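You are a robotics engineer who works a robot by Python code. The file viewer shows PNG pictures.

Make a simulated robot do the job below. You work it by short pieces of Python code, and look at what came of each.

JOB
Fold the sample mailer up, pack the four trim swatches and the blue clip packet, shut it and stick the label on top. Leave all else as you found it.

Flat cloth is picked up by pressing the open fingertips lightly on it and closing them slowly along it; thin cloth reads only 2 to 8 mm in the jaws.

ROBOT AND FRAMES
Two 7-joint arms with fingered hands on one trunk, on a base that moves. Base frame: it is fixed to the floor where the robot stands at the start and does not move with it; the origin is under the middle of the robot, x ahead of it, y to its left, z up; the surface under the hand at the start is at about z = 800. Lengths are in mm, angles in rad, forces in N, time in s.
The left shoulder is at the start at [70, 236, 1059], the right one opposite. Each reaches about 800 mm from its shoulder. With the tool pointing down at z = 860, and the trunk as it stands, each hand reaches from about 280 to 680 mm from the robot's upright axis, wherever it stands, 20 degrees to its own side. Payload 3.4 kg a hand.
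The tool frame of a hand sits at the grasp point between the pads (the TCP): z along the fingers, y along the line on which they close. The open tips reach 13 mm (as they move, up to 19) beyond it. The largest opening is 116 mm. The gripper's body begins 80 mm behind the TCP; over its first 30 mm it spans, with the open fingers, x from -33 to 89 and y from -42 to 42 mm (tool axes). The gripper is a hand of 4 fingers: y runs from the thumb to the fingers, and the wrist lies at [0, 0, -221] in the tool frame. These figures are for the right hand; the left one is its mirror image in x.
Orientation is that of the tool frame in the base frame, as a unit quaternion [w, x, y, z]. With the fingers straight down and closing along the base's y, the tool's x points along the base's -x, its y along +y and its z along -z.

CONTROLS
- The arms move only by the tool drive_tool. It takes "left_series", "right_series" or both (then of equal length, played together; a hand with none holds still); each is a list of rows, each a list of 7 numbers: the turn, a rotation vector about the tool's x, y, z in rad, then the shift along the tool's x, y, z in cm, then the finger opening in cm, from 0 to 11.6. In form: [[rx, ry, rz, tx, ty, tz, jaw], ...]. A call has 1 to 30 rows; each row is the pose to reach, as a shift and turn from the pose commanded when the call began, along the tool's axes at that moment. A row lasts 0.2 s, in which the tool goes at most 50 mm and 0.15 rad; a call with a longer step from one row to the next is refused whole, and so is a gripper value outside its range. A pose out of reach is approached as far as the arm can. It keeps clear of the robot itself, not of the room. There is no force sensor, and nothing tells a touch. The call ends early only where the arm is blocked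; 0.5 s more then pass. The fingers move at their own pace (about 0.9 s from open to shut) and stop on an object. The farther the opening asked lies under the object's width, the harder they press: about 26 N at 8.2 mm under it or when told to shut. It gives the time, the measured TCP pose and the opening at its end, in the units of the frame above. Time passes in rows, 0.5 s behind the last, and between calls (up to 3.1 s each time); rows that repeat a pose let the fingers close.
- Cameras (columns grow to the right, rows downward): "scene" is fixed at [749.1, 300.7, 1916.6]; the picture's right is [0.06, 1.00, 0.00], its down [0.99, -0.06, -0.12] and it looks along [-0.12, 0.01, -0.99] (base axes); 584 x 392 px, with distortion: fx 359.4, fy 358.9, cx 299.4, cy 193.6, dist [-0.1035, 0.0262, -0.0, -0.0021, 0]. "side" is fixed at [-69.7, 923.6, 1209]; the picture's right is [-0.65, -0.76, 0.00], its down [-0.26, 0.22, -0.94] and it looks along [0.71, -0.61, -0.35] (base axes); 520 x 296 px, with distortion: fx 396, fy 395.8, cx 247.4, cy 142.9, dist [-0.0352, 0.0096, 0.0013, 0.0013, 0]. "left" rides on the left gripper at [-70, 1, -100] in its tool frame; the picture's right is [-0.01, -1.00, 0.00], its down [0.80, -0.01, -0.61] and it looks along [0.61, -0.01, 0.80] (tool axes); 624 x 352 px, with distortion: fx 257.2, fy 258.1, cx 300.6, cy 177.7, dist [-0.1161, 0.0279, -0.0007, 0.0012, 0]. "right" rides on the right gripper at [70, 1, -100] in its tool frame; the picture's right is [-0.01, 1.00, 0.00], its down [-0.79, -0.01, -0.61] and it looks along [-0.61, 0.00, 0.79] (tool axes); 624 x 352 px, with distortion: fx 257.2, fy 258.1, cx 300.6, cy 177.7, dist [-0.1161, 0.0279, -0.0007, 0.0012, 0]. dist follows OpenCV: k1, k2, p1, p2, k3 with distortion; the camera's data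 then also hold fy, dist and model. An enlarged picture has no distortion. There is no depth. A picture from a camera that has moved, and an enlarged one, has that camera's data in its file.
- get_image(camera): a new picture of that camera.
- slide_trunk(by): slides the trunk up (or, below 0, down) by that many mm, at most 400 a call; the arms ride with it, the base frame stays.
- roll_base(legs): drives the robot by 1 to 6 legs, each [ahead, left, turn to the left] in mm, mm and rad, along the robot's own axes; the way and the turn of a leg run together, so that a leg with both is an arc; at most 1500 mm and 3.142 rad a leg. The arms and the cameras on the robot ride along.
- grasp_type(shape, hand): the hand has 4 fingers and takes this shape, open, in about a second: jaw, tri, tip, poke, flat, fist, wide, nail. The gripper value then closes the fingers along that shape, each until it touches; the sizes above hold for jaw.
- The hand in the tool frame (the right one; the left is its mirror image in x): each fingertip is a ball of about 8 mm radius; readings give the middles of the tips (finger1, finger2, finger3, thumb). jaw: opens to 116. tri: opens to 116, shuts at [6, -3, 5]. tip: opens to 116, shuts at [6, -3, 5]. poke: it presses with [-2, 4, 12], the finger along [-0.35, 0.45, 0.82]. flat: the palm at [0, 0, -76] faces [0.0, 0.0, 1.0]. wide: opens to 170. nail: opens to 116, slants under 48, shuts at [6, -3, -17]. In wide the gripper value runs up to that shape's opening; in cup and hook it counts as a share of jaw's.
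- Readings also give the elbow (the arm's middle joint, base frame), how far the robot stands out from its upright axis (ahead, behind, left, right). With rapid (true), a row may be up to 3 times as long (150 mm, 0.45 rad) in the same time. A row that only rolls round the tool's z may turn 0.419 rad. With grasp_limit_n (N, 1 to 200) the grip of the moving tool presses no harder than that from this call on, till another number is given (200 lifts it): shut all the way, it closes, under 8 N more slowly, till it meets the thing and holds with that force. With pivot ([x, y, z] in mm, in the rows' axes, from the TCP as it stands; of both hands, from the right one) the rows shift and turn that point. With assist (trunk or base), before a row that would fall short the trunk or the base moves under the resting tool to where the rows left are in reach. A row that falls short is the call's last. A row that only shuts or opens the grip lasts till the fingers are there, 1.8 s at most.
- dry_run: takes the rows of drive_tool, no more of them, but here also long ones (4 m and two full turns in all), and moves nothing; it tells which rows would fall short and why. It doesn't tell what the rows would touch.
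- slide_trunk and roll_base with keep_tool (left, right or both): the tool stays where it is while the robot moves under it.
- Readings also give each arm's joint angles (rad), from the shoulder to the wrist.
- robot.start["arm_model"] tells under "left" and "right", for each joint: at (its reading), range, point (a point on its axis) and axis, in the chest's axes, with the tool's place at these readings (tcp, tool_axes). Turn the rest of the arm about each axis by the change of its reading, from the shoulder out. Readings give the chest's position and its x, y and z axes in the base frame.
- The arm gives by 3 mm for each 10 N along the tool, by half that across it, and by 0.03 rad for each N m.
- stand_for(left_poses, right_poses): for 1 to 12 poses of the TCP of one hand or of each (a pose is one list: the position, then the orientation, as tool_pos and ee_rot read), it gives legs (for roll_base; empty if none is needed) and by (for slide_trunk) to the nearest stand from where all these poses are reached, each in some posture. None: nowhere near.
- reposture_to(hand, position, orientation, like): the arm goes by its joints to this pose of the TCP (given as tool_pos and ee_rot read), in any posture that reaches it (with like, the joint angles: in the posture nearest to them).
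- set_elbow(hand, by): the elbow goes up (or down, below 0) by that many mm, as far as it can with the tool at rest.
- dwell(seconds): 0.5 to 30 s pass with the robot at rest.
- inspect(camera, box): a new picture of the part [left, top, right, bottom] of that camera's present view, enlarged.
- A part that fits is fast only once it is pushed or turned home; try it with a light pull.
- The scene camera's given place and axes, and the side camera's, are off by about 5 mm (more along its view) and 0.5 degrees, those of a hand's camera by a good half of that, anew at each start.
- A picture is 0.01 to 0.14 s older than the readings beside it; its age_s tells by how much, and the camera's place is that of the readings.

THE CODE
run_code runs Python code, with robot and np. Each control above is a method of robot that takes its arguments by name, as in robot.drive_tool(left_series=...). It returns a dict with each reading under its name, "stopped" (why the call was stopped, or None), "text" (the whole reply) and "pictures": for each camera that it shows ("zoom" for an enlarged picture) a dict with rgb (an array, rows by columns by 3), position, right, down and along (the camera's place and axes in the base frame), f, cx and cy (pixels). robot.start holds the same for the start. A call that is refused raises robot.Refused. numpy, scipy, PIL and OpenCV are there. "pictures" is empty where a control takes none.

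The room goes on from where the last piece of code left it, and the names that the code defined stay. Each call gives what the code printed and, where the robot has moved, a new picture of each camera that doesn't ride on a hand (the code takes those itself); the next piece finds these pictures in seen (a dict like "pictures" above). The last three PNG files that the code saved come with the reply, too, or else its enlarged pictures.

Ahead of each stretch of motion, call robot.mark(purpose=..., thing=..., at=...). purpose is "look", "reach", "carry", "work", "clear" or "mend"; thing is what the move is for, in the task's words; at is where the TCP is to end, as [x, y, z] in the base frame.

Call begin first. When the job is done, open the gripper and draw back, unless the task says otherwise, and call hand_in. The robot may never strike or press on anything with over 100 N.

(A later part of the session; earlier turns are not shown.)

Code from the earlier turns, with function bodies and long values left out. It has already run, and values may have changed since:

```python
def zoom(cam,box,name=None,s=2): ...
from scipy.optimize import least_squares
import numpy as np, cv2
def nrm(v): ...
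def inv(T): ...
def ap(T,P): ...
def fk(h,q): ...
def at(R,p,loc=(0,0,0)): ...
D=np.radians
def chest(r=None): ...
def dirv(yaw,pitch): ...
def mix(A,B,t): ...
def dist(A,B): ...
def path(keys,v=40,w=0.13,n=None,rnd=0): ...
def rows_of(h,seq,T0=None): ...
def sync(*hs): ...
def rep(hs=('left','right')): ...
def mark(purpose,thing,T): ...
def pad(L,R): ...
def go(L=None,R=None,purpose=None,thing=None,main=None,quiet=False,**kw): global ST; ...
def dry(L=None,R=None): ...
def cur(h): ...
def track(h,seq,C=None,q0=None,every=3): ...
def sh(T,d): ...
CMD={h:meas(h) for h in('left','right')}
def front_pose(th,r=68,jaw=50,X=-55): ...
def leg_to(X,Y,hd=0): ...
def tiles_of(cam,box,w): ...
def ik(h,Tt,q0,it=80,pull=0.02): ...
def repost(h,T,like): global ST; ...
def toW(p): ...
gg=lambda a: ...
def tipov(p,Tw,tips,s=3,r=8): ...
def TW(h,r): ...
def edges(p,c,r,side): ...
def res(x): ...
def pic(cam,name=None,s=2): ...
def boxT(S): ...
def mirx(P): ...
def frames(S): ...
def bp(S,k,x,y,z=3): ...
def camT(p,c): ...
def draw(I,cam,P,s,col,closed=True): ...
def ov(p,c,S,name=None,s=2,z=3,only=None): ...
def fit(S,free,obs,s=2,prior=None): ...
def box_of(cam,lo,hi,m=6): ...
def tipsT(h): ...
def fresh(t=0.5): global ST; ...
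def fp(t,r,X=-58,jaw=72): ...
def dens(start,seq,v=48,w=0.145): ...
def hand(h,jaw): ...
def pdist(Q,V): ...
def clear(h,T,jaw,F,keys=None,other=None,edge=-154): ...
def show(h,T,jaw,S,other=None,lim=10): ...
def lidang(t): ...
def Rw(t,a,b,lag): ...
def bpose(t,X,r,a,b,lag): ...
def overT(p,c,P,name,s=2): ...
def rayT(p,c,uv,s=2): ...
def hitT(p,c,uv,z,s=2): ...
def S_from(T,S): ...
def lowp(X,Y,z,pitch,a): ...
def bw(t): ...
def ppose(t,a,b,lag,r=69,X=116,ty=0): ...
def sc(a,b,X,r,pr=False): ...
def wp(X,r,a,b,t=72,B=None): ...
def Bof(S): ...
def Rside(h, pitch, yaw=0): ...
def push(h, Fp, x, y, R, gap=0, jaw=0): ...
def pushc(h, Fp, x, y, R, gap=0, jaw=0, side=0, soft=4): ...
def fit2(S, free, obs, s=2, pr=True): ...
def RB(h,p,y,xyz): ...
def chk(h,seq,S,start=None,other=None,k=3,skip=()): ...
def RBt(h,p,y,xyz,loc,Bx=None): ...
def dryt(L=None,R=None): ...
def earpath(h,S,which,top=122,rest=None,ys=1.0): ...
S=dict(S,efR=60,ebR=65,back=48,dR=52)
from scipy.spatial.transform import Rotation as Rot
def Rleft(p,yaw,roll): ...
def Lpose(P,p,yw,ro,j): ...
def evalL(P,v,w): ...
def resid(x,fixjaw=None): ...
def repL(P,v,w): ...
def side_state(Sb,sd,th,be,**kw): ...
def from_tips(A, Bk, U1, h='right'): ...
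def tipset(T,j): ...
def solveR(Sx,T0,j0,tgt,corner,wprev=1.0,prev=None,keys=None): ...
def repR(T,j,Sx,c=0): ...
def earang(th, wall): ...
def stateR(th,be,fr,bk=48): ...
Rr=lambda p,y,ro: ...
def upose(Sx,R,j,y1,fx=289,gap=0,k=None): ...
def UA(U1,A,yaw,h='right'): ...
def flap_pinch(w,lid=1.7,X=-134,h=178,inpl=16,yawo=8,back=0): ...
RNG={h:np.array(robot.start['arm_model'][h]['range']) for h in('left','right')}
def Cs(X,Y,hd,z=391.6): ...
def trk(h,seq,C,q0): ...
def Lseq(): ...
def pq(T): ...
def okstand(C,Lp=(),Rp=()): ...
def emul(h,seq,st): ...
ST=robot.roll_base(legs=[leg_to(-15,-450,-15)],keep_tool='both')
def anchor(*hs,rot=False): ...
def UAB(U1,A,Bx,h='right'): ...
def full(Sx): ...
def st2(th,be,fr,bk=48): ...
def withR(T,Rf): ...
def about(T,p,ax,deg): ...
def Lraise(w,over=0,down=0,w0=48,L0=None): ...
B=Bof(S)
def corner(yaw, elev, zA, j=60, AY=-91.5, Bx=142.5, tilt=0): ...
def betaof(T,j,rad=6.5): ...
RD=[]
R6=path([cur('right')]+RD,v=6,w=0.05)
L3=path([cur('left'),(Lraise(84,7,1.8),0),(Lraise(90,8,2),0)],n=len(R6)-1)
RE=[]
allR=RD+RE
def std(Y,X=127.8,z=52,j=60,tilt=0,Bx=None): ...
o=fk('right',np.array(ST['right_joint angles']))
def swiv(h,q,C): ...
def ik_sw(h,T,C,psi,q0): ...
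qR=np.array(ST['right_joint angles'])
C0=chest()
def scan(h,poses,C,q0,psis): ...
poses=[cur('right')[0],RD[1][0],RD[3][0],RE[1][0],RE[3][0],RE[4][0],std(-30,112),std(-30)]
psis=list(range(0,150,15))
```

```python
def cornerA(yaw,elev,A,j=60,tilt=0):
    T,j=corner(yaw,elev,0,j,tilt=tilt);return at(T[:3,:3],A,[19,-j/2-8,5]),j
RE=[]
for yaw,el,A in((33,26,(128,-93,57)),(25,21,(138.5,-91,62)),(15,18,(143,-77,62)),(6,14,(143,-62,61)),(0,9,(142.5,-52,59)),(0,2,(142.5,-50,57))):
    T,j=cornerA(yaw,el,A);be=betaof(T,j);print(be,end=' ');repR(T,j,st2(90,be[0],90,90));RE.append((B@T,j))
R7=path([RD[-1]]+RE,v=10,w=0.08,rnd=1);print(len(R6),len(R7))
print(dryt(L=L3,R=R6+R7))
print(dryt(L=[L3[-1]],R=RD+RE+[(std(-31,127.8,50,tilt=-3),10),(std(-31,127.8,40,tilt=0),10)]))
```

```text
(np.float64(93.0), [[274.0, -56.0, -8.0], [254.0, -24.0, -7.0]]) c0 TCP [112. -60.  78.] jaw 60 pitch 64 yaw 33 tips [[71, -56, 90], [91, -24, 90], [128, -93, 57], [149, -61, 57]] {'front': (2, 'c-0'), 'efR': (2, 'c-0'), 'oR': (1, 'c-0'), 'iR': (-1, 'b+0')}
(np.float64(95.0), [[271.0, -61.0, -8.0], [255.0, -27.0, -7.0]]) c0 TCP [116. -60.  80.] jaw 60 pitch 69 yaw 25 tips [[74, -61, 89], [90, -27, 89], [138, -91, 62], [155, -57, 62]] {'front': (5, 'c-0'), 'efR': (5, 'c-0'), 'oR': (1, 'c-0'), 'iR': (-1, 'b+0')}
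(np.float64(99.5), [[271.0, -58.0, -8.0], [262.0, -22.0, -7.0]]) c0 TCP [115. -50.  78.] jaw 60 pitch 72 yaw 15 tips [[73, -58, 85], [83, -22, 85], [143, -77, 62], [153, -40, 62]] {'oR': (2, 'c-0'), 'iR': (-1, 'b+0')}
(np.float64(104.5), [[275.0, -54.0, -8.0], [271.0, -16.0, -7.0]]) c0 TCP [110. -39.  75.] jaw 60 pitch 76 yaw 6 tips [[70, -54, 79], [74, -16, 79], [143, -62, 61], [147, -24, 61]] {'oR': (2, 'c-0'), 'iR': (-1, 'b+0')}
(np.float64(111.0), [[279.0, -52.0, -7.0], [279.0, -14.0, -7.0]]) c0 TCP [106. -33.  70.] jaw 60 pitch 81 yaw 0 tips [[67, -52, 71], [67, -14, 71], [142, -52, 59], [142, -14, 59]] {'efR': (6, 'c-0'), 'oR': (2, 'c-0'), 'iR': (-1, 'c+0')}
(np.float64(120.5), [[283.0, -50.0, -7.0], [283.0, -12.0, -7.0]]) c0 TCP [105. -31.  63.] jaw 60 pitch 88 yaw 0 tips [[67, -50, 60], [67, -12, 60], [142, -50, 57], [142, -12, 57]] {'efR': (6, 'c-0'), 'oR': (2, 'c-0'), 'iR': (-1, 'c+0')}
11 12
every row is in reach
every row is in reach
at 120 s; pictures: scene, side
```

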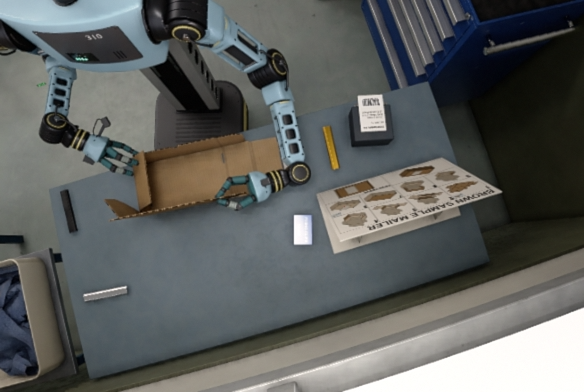

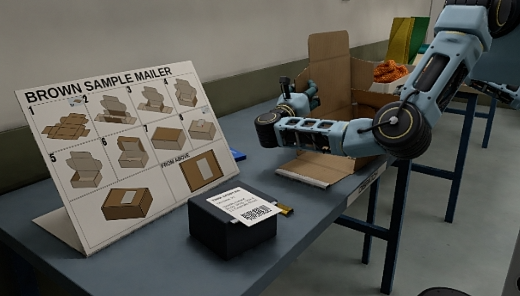

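```python
T,j=corner(38,27,54,tilt=-1);print(betaof(T,j))
R6=path([cur('right')]+RD+[(B@T,j)],v=6,w=0.05)
L3=path([cur('left'),(Lraise(84,7,1.8),0),(Lraise(90,8,2),0)],n=10)
print(dryt(L=L3,R=R6))
go(L=L3,R=R6,purpose='work',thing='right side wall of the sample mailer',main='right')
Sx=full(st2(90,93,89,90))
pa=zoom('scene',[90,110,290,260]);ov(pa,'scene',Sx,'a.png',2)
pd=zoom('left',[290,130,470,260],'b.png',2)
pc=pic('right');ov(pc,'right',Sx,'c.png',2,z=0)
print(ap(inv(B),tipsT('right')).round(1))
```

```text
(np.float64(95.0), [[280.0, -50.0, -8.0], [256.0, -20.0, -7.0]])
every row is in reach
t 123.2 rows 13
left at [-161.    35.1  171.5] off [0.2 1.  0.6] 0.006 gap 0.0 q [-0.08  0.6   0.15  1.43  2.47 -1.53 -0.24] tips [[-19, 8, 4], [19, 7, 4], [19, -7, 4], [-17, -5, 4]]
right at [  59.4 -119.4   74.9] off [-1.1  1.3 -1.1] 0.008 gap 59.7 q [ 0.03  0.15 -0.69  2.28 -2.86  1.73  2.88] tips [[19, 37, 6], [-19, 38, 5], [-20, -38, 5], [18, -38, 5]]
[[ 64.3 -49.5  86.5]
 [ 87.6 -19.6  88.3]
 [141.9 -59.6  53.5]
 [118.9 -89.4  52.7]]
at 123 s; pictures: scene, side, a.png, b.png, c.png
```

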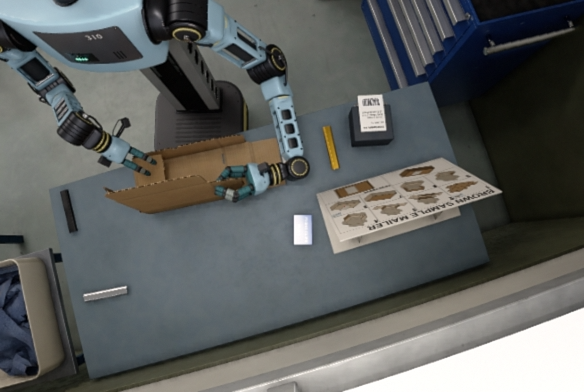

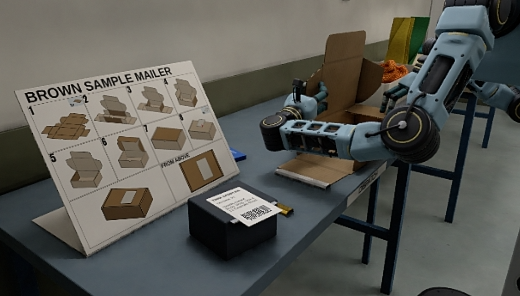

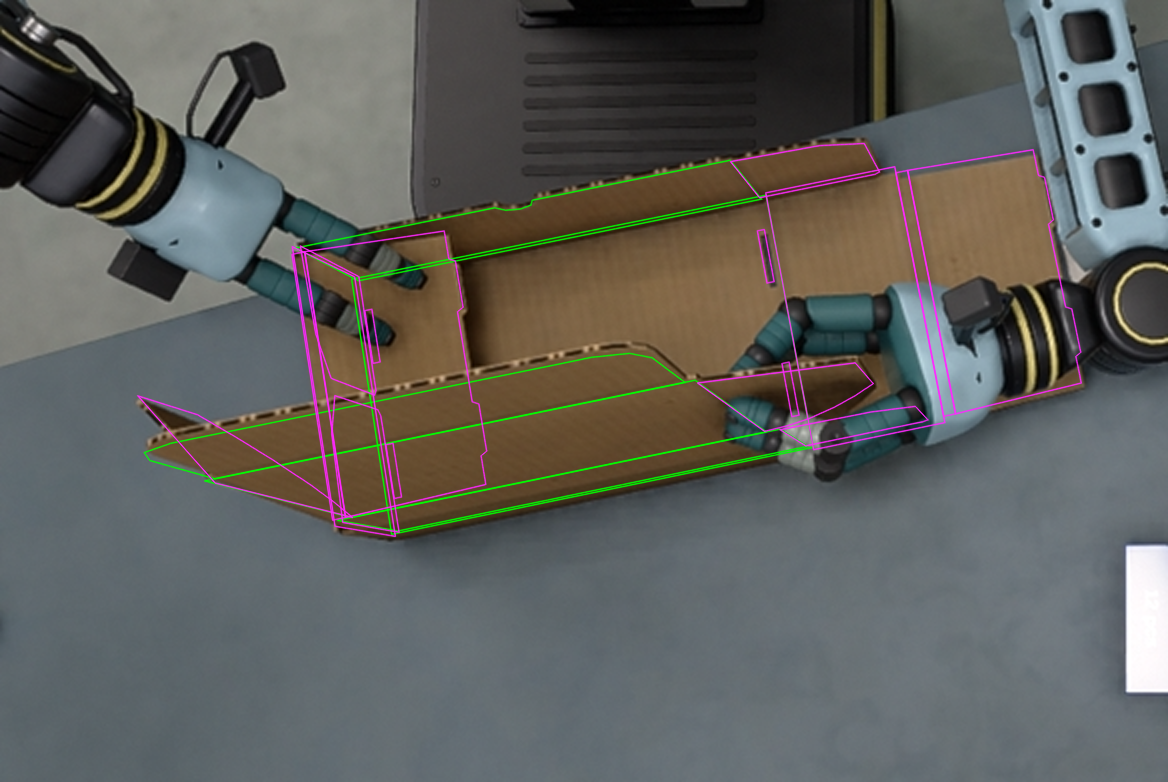

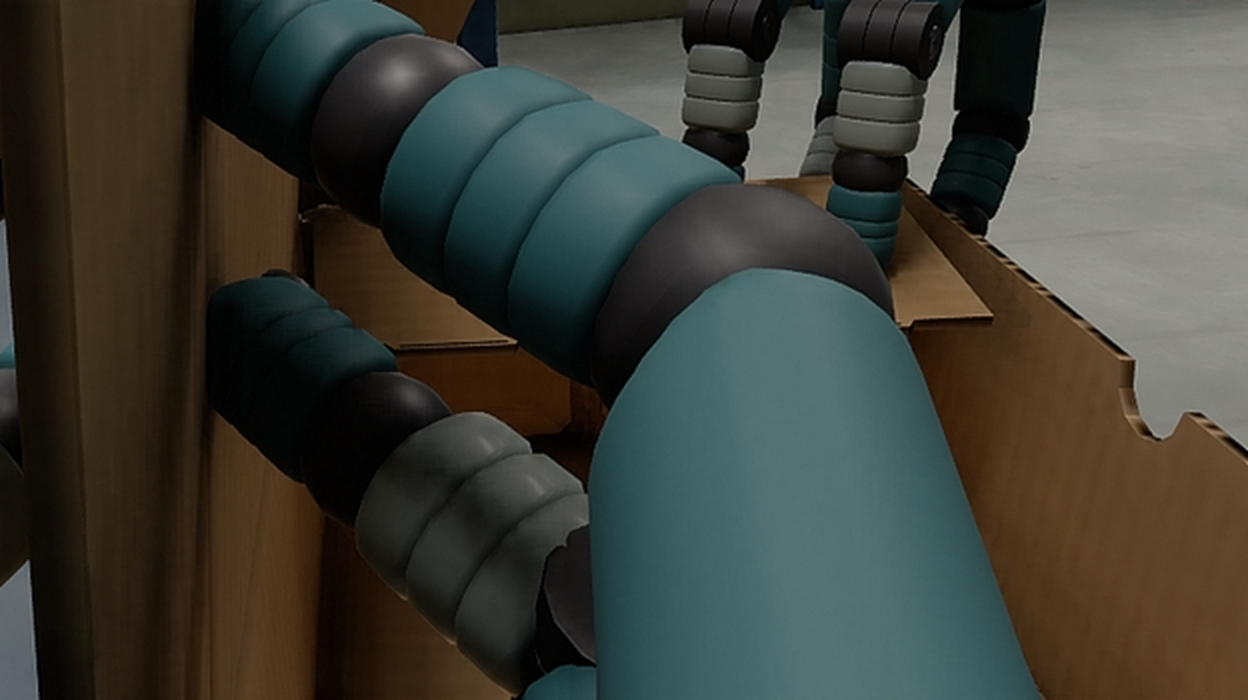

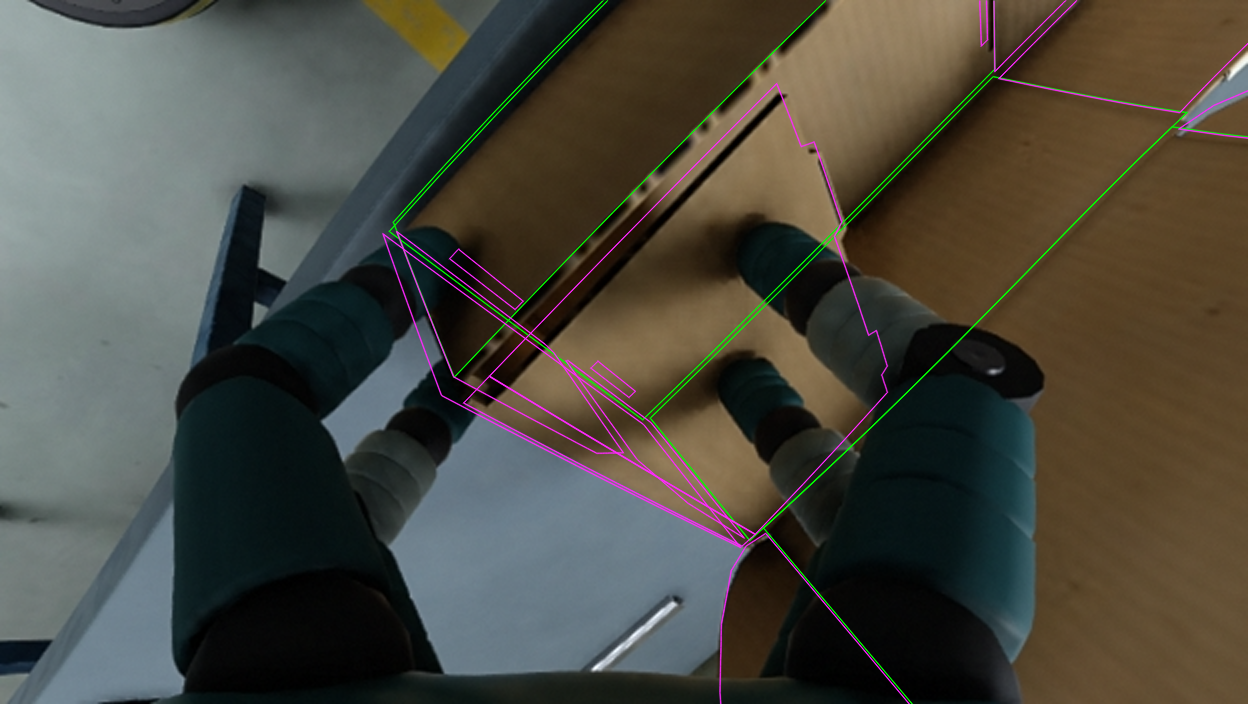

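```python
RE=[]
for yaw,el,A in((32,23,(129,-93,57)),(24,19,(139,-91,61)),(15,16,(143.5,-77,61)),(6,12,(143,-62,60)),(0,7,(142.5,-52,58)),(0,2,(142.5,-50,56))):
    T,j=cornerA(yaw,el,A);RE.append((B@T,j));print(betaof(T,j)[0],end=' ')
R7=path([cur('right')]+RE,v=10,w=0.08,rnd=1);print(len(R7),dryt(R=R7))
go(R=R7,purpose='work',thing='right side wall of the sample mailer')
Sx=full(st2(90,121,89,90))
pa=zoom('scene',[90,110,290,260]);ov(pa,'scene',Sx,'a.png',2)
pd=zoom('left',[290,130,470,260],'b.png',2)
pc=pic('right');ov(pc,'right',Sx,'c.png',2,z=0)
print(ap(inv(B),tipsT('right')).round(1))
```

```text
99.0 100.5 104.5 108.5 114.5 121.5 11 every row is in reach
t 126.0 rows 11
left at [-161.1   35.1  171.5] off [0.1 1.  0.6] 0.006 gap 0.0 q [-0.08  0.6   0.15  1.43  2.47 -1.53 -0.24] tips [[-19, 8, 4], [19, 7, 4], [19, -7, 4], [-19, -6, 3]]
right at [ 61.5 -92.2  62.1] off [ 0.   2.2 -0.2] 0.011 gap 60.0 q [ 0.75  0.21 -1.12  1.83 -2.32  1.88  2.68] tips [[19, 38, 6], [-19, 38, 5], [-20, -38, 5], [18, -38, 5]]
[[ 66.8 -48.2  57.8]
 [ 66.5 -10.4  58.9]
 [142.3  -8.8  55.6]
 [142.7 -46.4  55.7]]
at 126 s; pictures: scene, side, a.png, b.png, c.png
```

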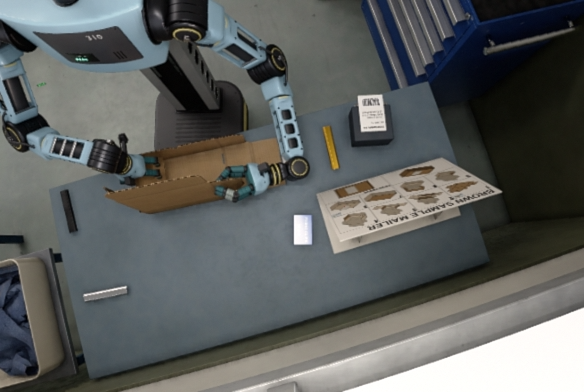

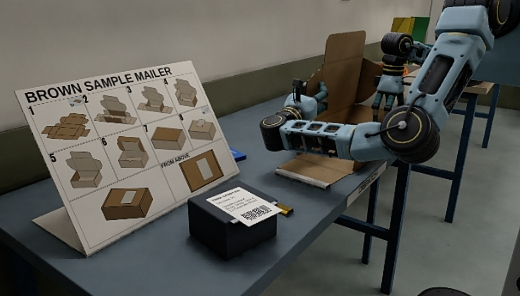

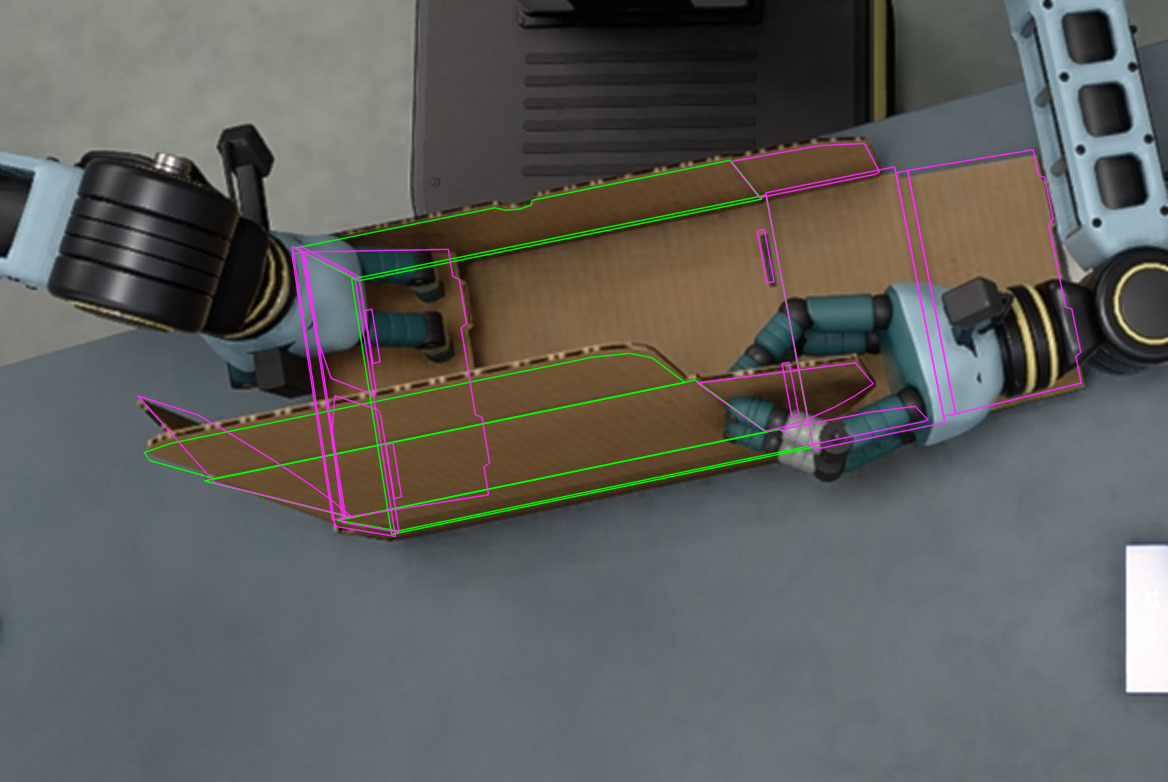

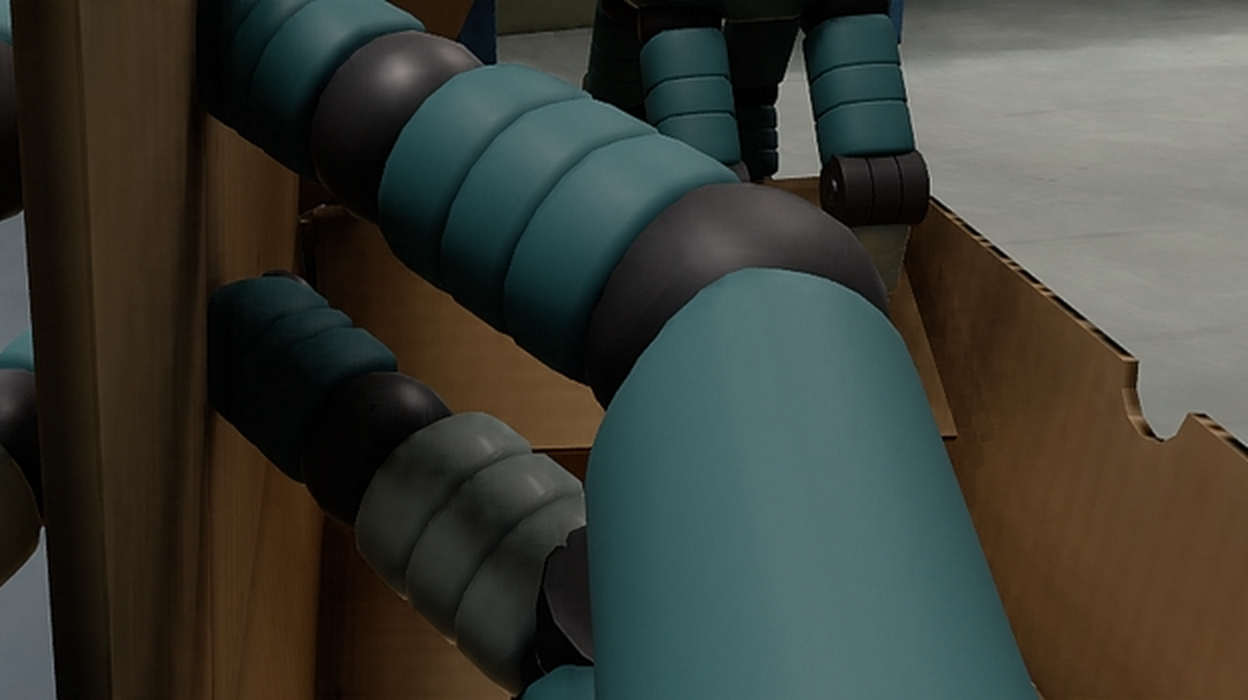

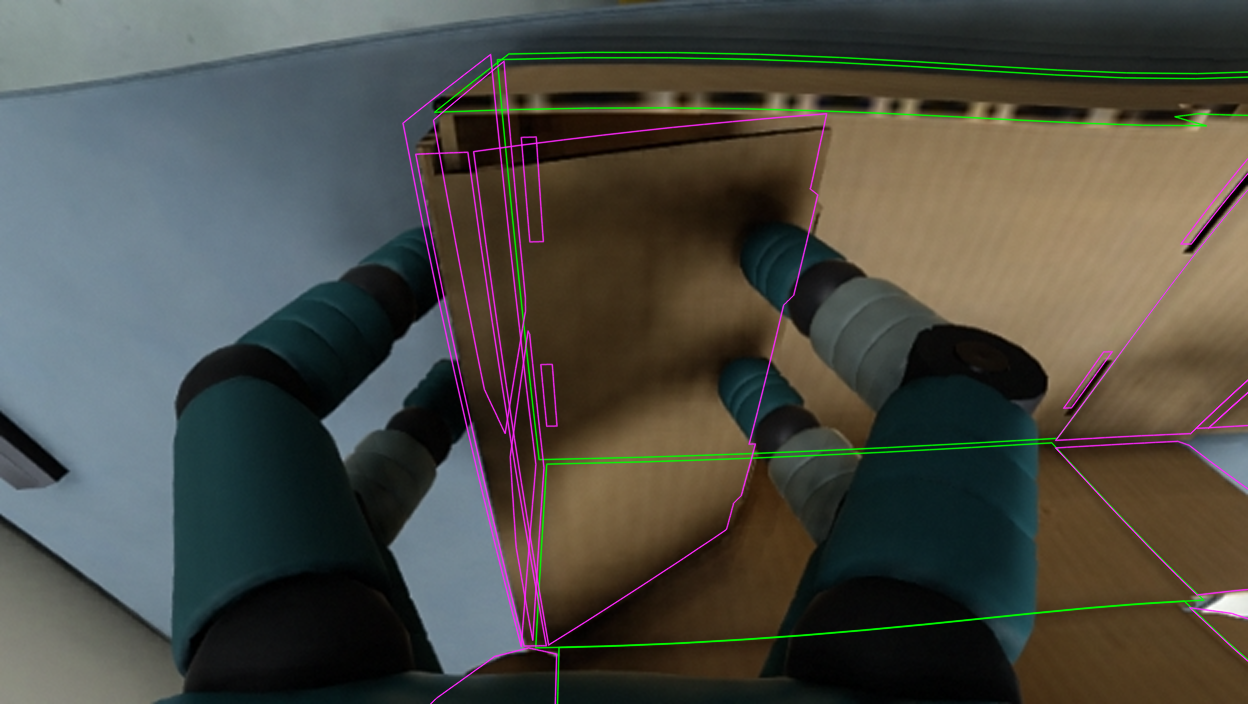

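```python
R8=[]
for t,j in((.12,58),(.26,48),(.42,38),(.58,29),(.74,20),(.88,12),(1,4),(1,0),(1,0)):
    R8.append((std(-31,104.5+t*(127.8-104.5),62-10*t,tilt=-2+2*t),j))
print(dryt(R=R8))
go(R=R8,purpose='work',thing='right side wall of the sample mailer',grasp_limit_n=14)
Sx=full(st2(90,180,89,90))
pa=zoom('scene',[90,110,290,260]);ov(pa,'scene',Sx,'a.png',2)
pd=zoom('left',[290,130,470,260],'b.png',2)
pc=pic('right');ov(pc,'right',Sx,'c.png',2,z=0)
print(ap(inv(B),tipsT('right')).round(1))
```

```text
every row is in reach
t 131.3 rows 9
left at [-160.6   35.3  171.5] off [0.6 1.2 0.6] 0.006 gap 0.0 q [-0.08  0.6   0.15  1.44  2.47 -1.53 -0.24] tips [[-19, 8, 4], [19, 7, 4], [19, -7, 4], [-19, -6, 3]]
right at [ 84.7 -96.6  57.9] off [ 0.2 -0.5  0.9] 0.002 gap 21.1 q [ 0.74  0.26 -1.12  1.87 -2.33  1.9   2.67] tips [[19, 14, 3], [-19, 17, 3], [-19, -14, 2], [18, -15, 4]]
[[114.1 -50.2  54.5]
 [111.2 -12.4  55. ]
 [142.  -12.5  55.7]
 [143.4 -49.8  54.3]]
at 131 s; pictures: scene, side, a.png, b.png, c.png
```

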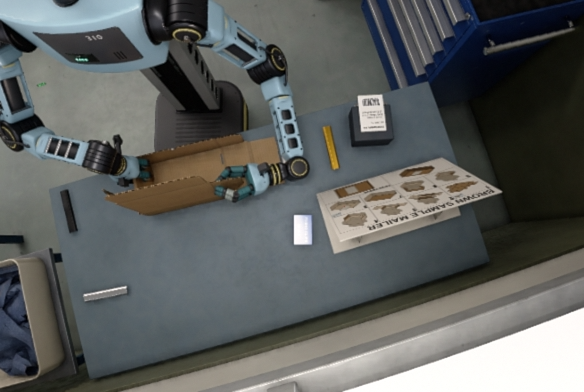

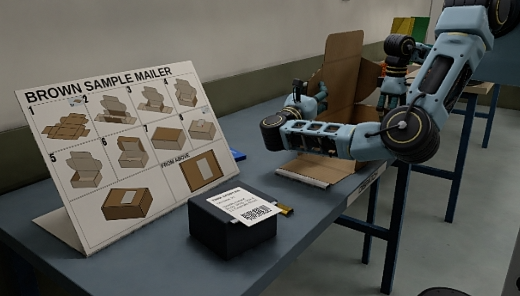

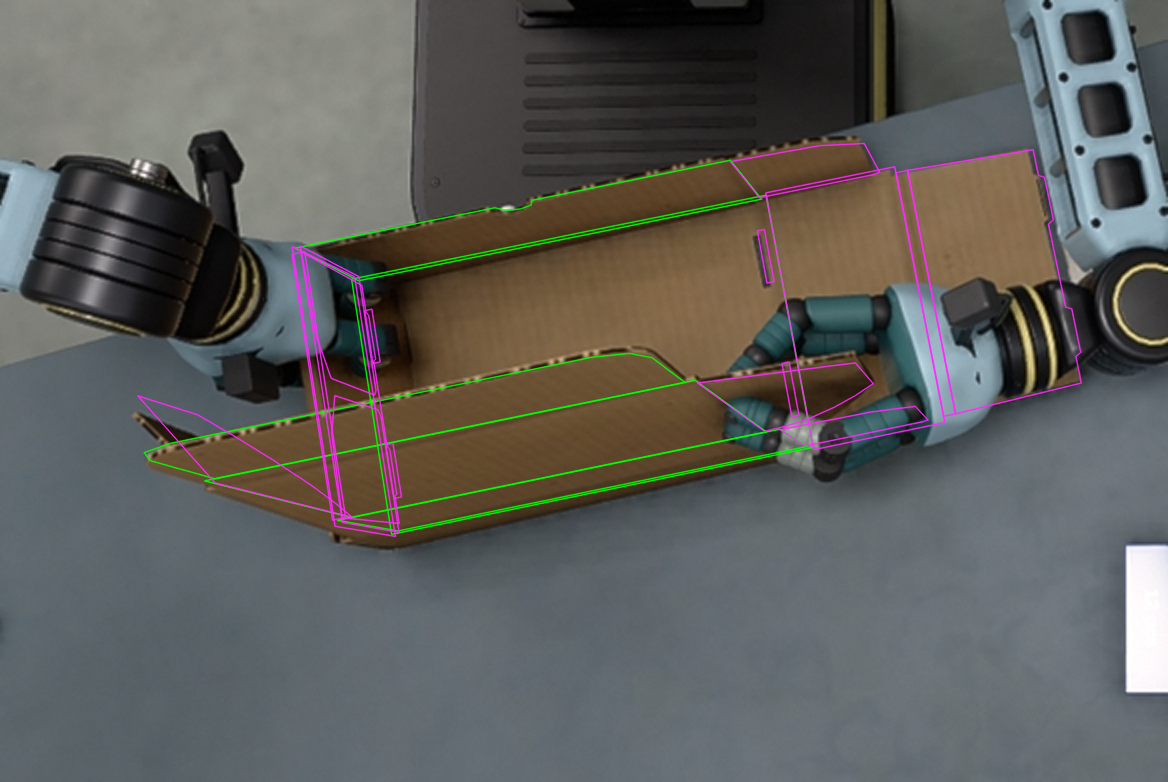

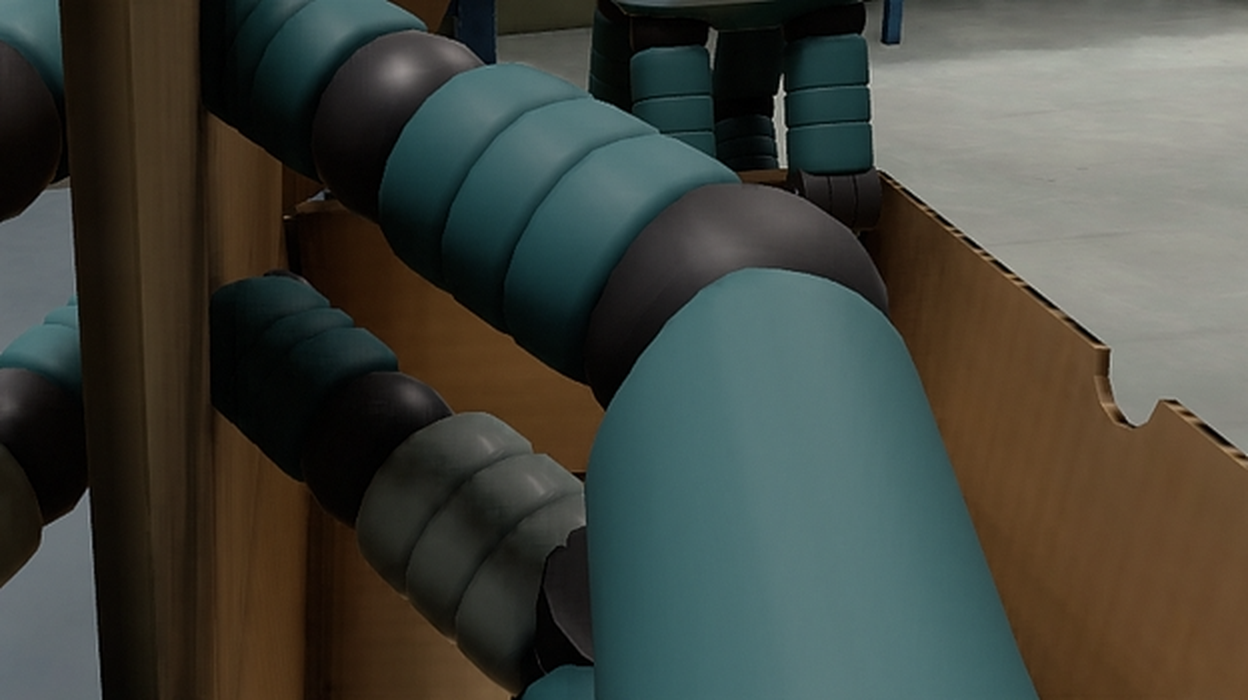

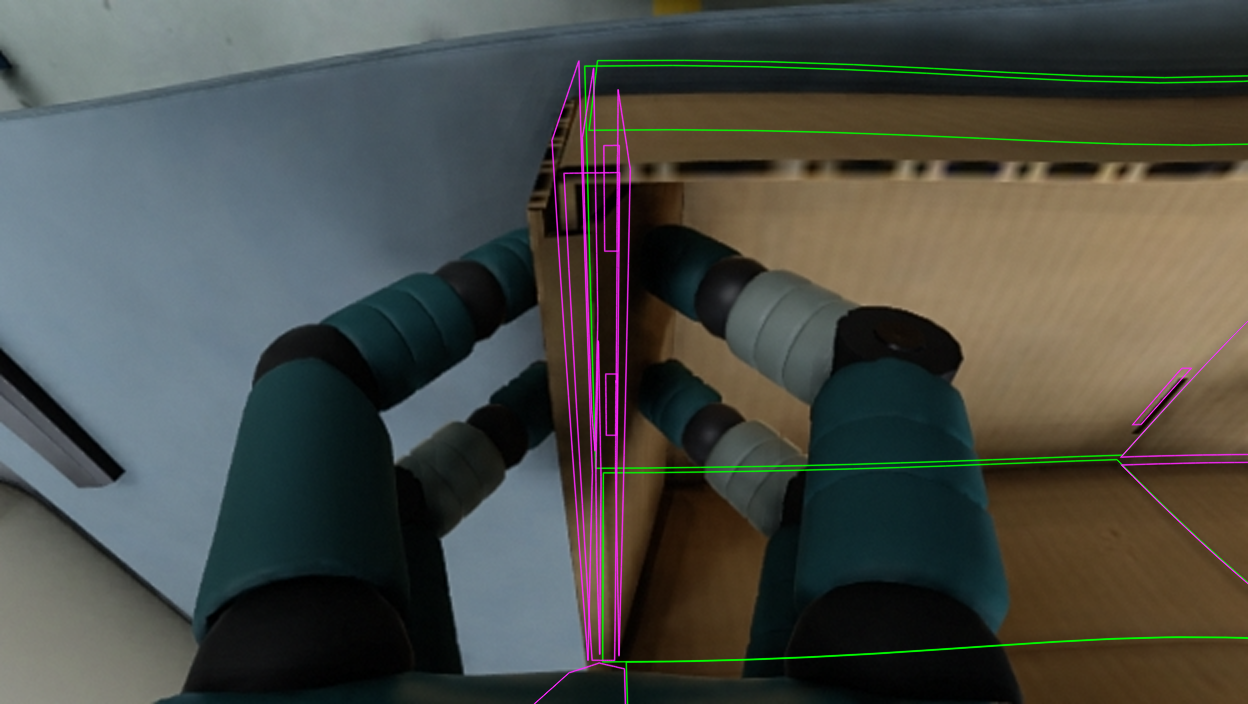

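```python
T0=CMD['right'];c=ap(T0,[0,0,5])
def tiltR(T,deg): return about(T,ap(T,[0,0,5]),B[:3,1],deg)
Tt=tiltR(T0,12);print(ap(inv(B),tipset(Tt,14)).round(1))
R9=[(sh(tiltR(T0,a),B[:3,:3]@[dx,0,dz]),0) for a,dx,dz in((3,0.5,0.5),(6,1,1),(9,1.5,1.3),(12,2,1.5),(12,2,1.5))]
print(dryt(R=R9))
go(R=R9,purpose='work',thing='right side wall of the sample mailer',grasp_limit_n=200)
pa=zoom('scene',[90,110,290,260]);ov(pa,'scene',Sx,'a.png',2)
pd=zoom('right',[240,20,420,260],'b.png',2)
pc=pic('right');ov(pc,'right',Sx,'c.png',2,z=0)
print(ap(inv(B),tipsT('right')).round(1))
```

```text
[[113.1 -50.   55.1]
 [113.1 -12.   55.1]
 [142.5 -50.   48.9]
 [142.5 -12.   48.9]]
every row is in reach
t 132.4 rows 5
left at [-160.6   35.3  171.5] off [0.6 1.2 0.6] 0.006 gap 0.0 q [-0.08  0.6   0.15  1.43  2.47 -1.53 -0.24] tips [[-19, 8, 4], [19, 7, 4], [19, -7, 4], [-19, -6, 3]]
right at [ 88.4 -95.8  58.2] off [ 0.8  0.5 -0.2] 0.009 gap 19.7 q [ 0.65  0.38 -1.01  1.95 -2.24  1.74  2.59] tips [[19, 9, 1], [-18, 10, 1], [-19, -9, 2], [18, -10, 0]]
[[122.3 -49.3  58.8]
 [121.1 -12.3  59.2]
 [139.7 -11.6  55. ]
 [141.2 -48.   55.7]]
at 132 s; pictures: scene, side, a.png, b.png, c.png
```

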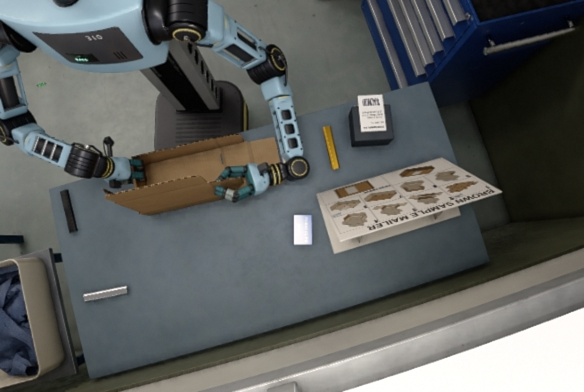

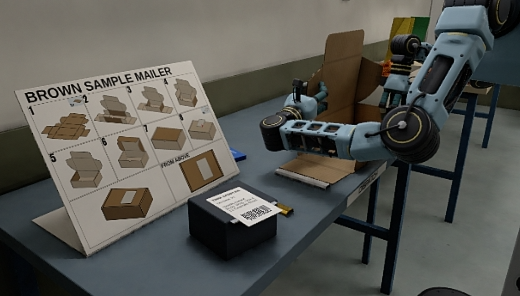

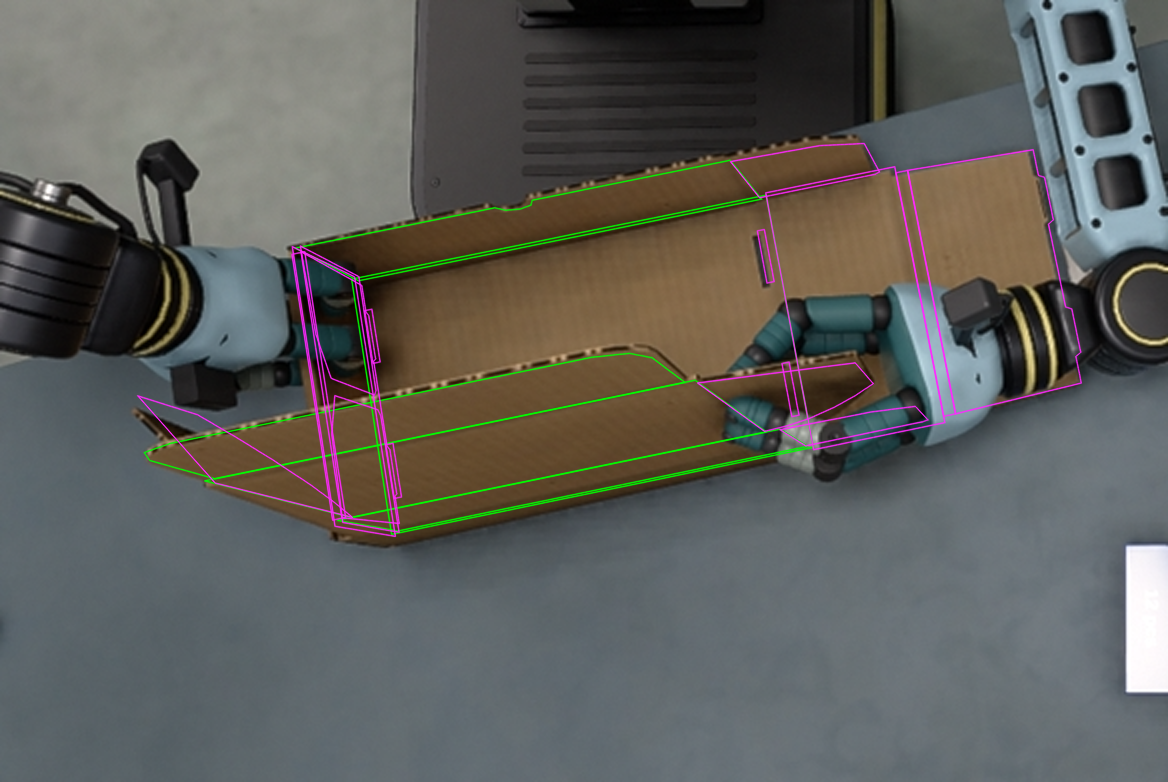

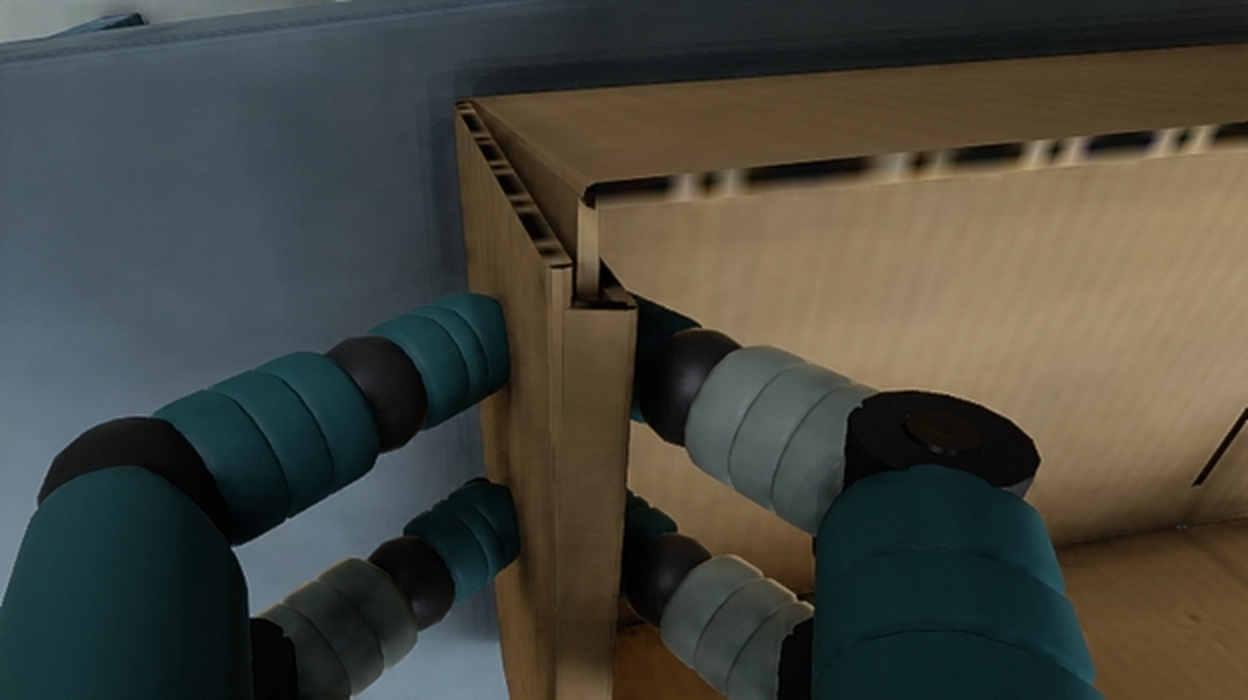

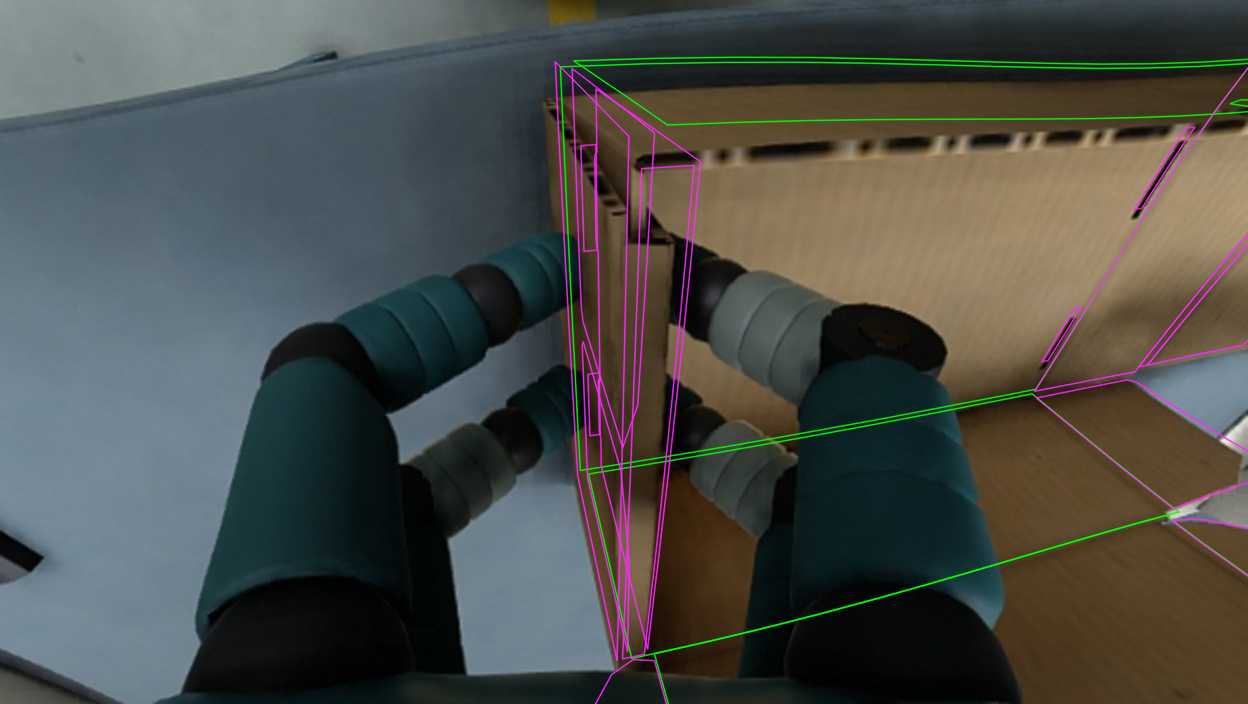

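```python
T0=CMD['right']
R10=[(sh(tiltR(T0,a),[0,0,dz]),0) for a,dz in((-4,-1.5),(-8,-3),(-12,-4.5),(-15,-6),(-15,-6))]
print(dryt(R=R10))
go(R=R10,purpose='work',thing='tabs of the right side wall')
print(ST['text'][:120])
pa=zoom('scene',[110,150,170,215],'a.png',2)
pd=zoom('right',[240,20,420,260],'b.png',2)
pc=zoom('left',[290,130,470,260],'c.png',2)
print(ap(inv(B),tipsT('right')).round(1))
```

```text
every row is in reach
t 134.1 rows 5
left at [-161.5   35.   171.7] off [-0.3  0.9  0.8] 0.004 gap 0.0 q [-0.08  0.6   0.15  1.43  2.47 -1.53 -0.24] tips [[-19, 8, 4], [19, 7, 4], [19, -7, 4], [-19, -6, 3]]
right at [ 87.3 -94.8  53.6] off [1.  1.4 1.1] 0.009 gap 19.6 q [ 0.78  0.26 -1.18  1.84 -2.32  1.9   2.7 ] tips [[20, 9, 1], [-19, 8, 1], [-19, -10, 1], [18, -11, 0]]
time_s: 134.1
left_tool_pos: [601.8, 96.1, 973.2]
left_ee_rot: [0.658, 0.397, 0.448, -0.457]
left_finger_gap: 0.0
left_s
[[121.1 -49.2  52.1]
 [122.2 -10.2  52.7]
 [140.  -10.3  53.4]
 [141.6 -47.7  53.7]]
at 134 s; pictures: scene, side, a.png, b.png, c.png
```

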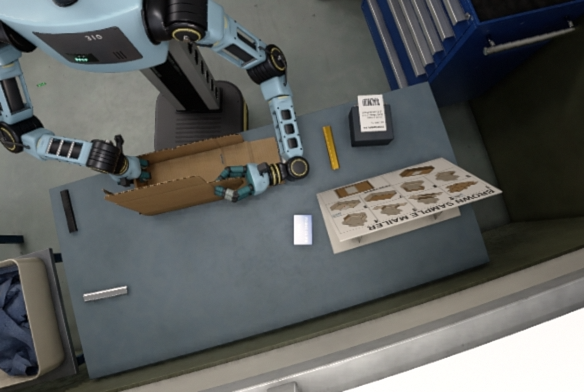

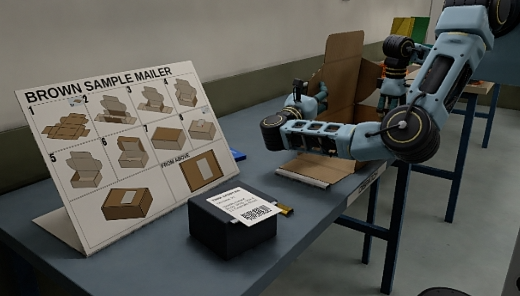

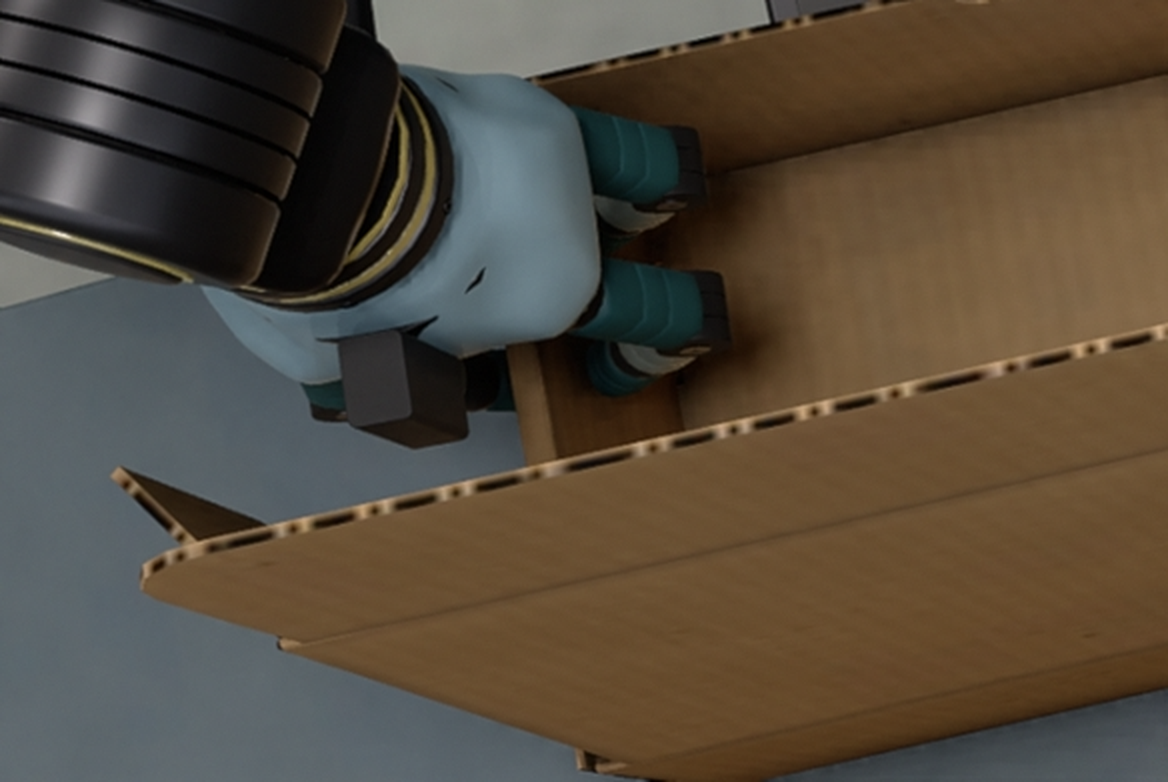

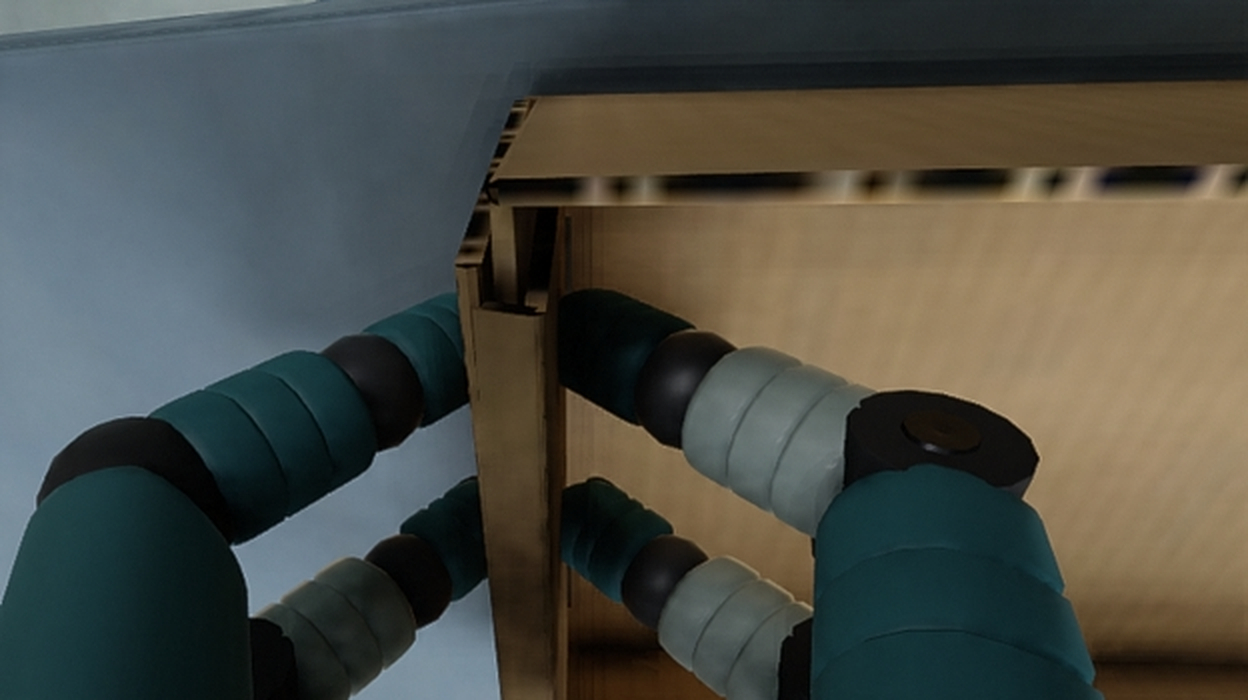

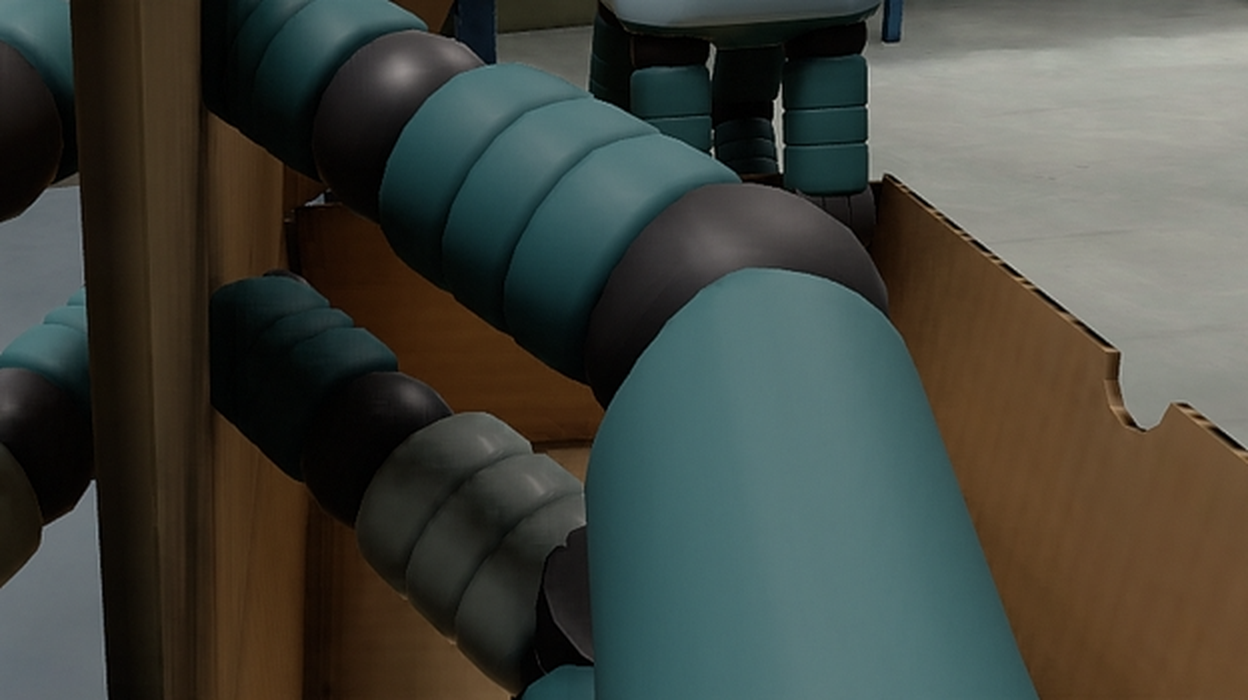

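```python
pa=zoom('scene',[90,110,290,260],'a.png',2);pb=zoom('side',[262,130,382,200],'b.png',2);pc=pic('right','c.png',2)
```

```text
at 134 s; pictures: a.png, b.png, c.png
```

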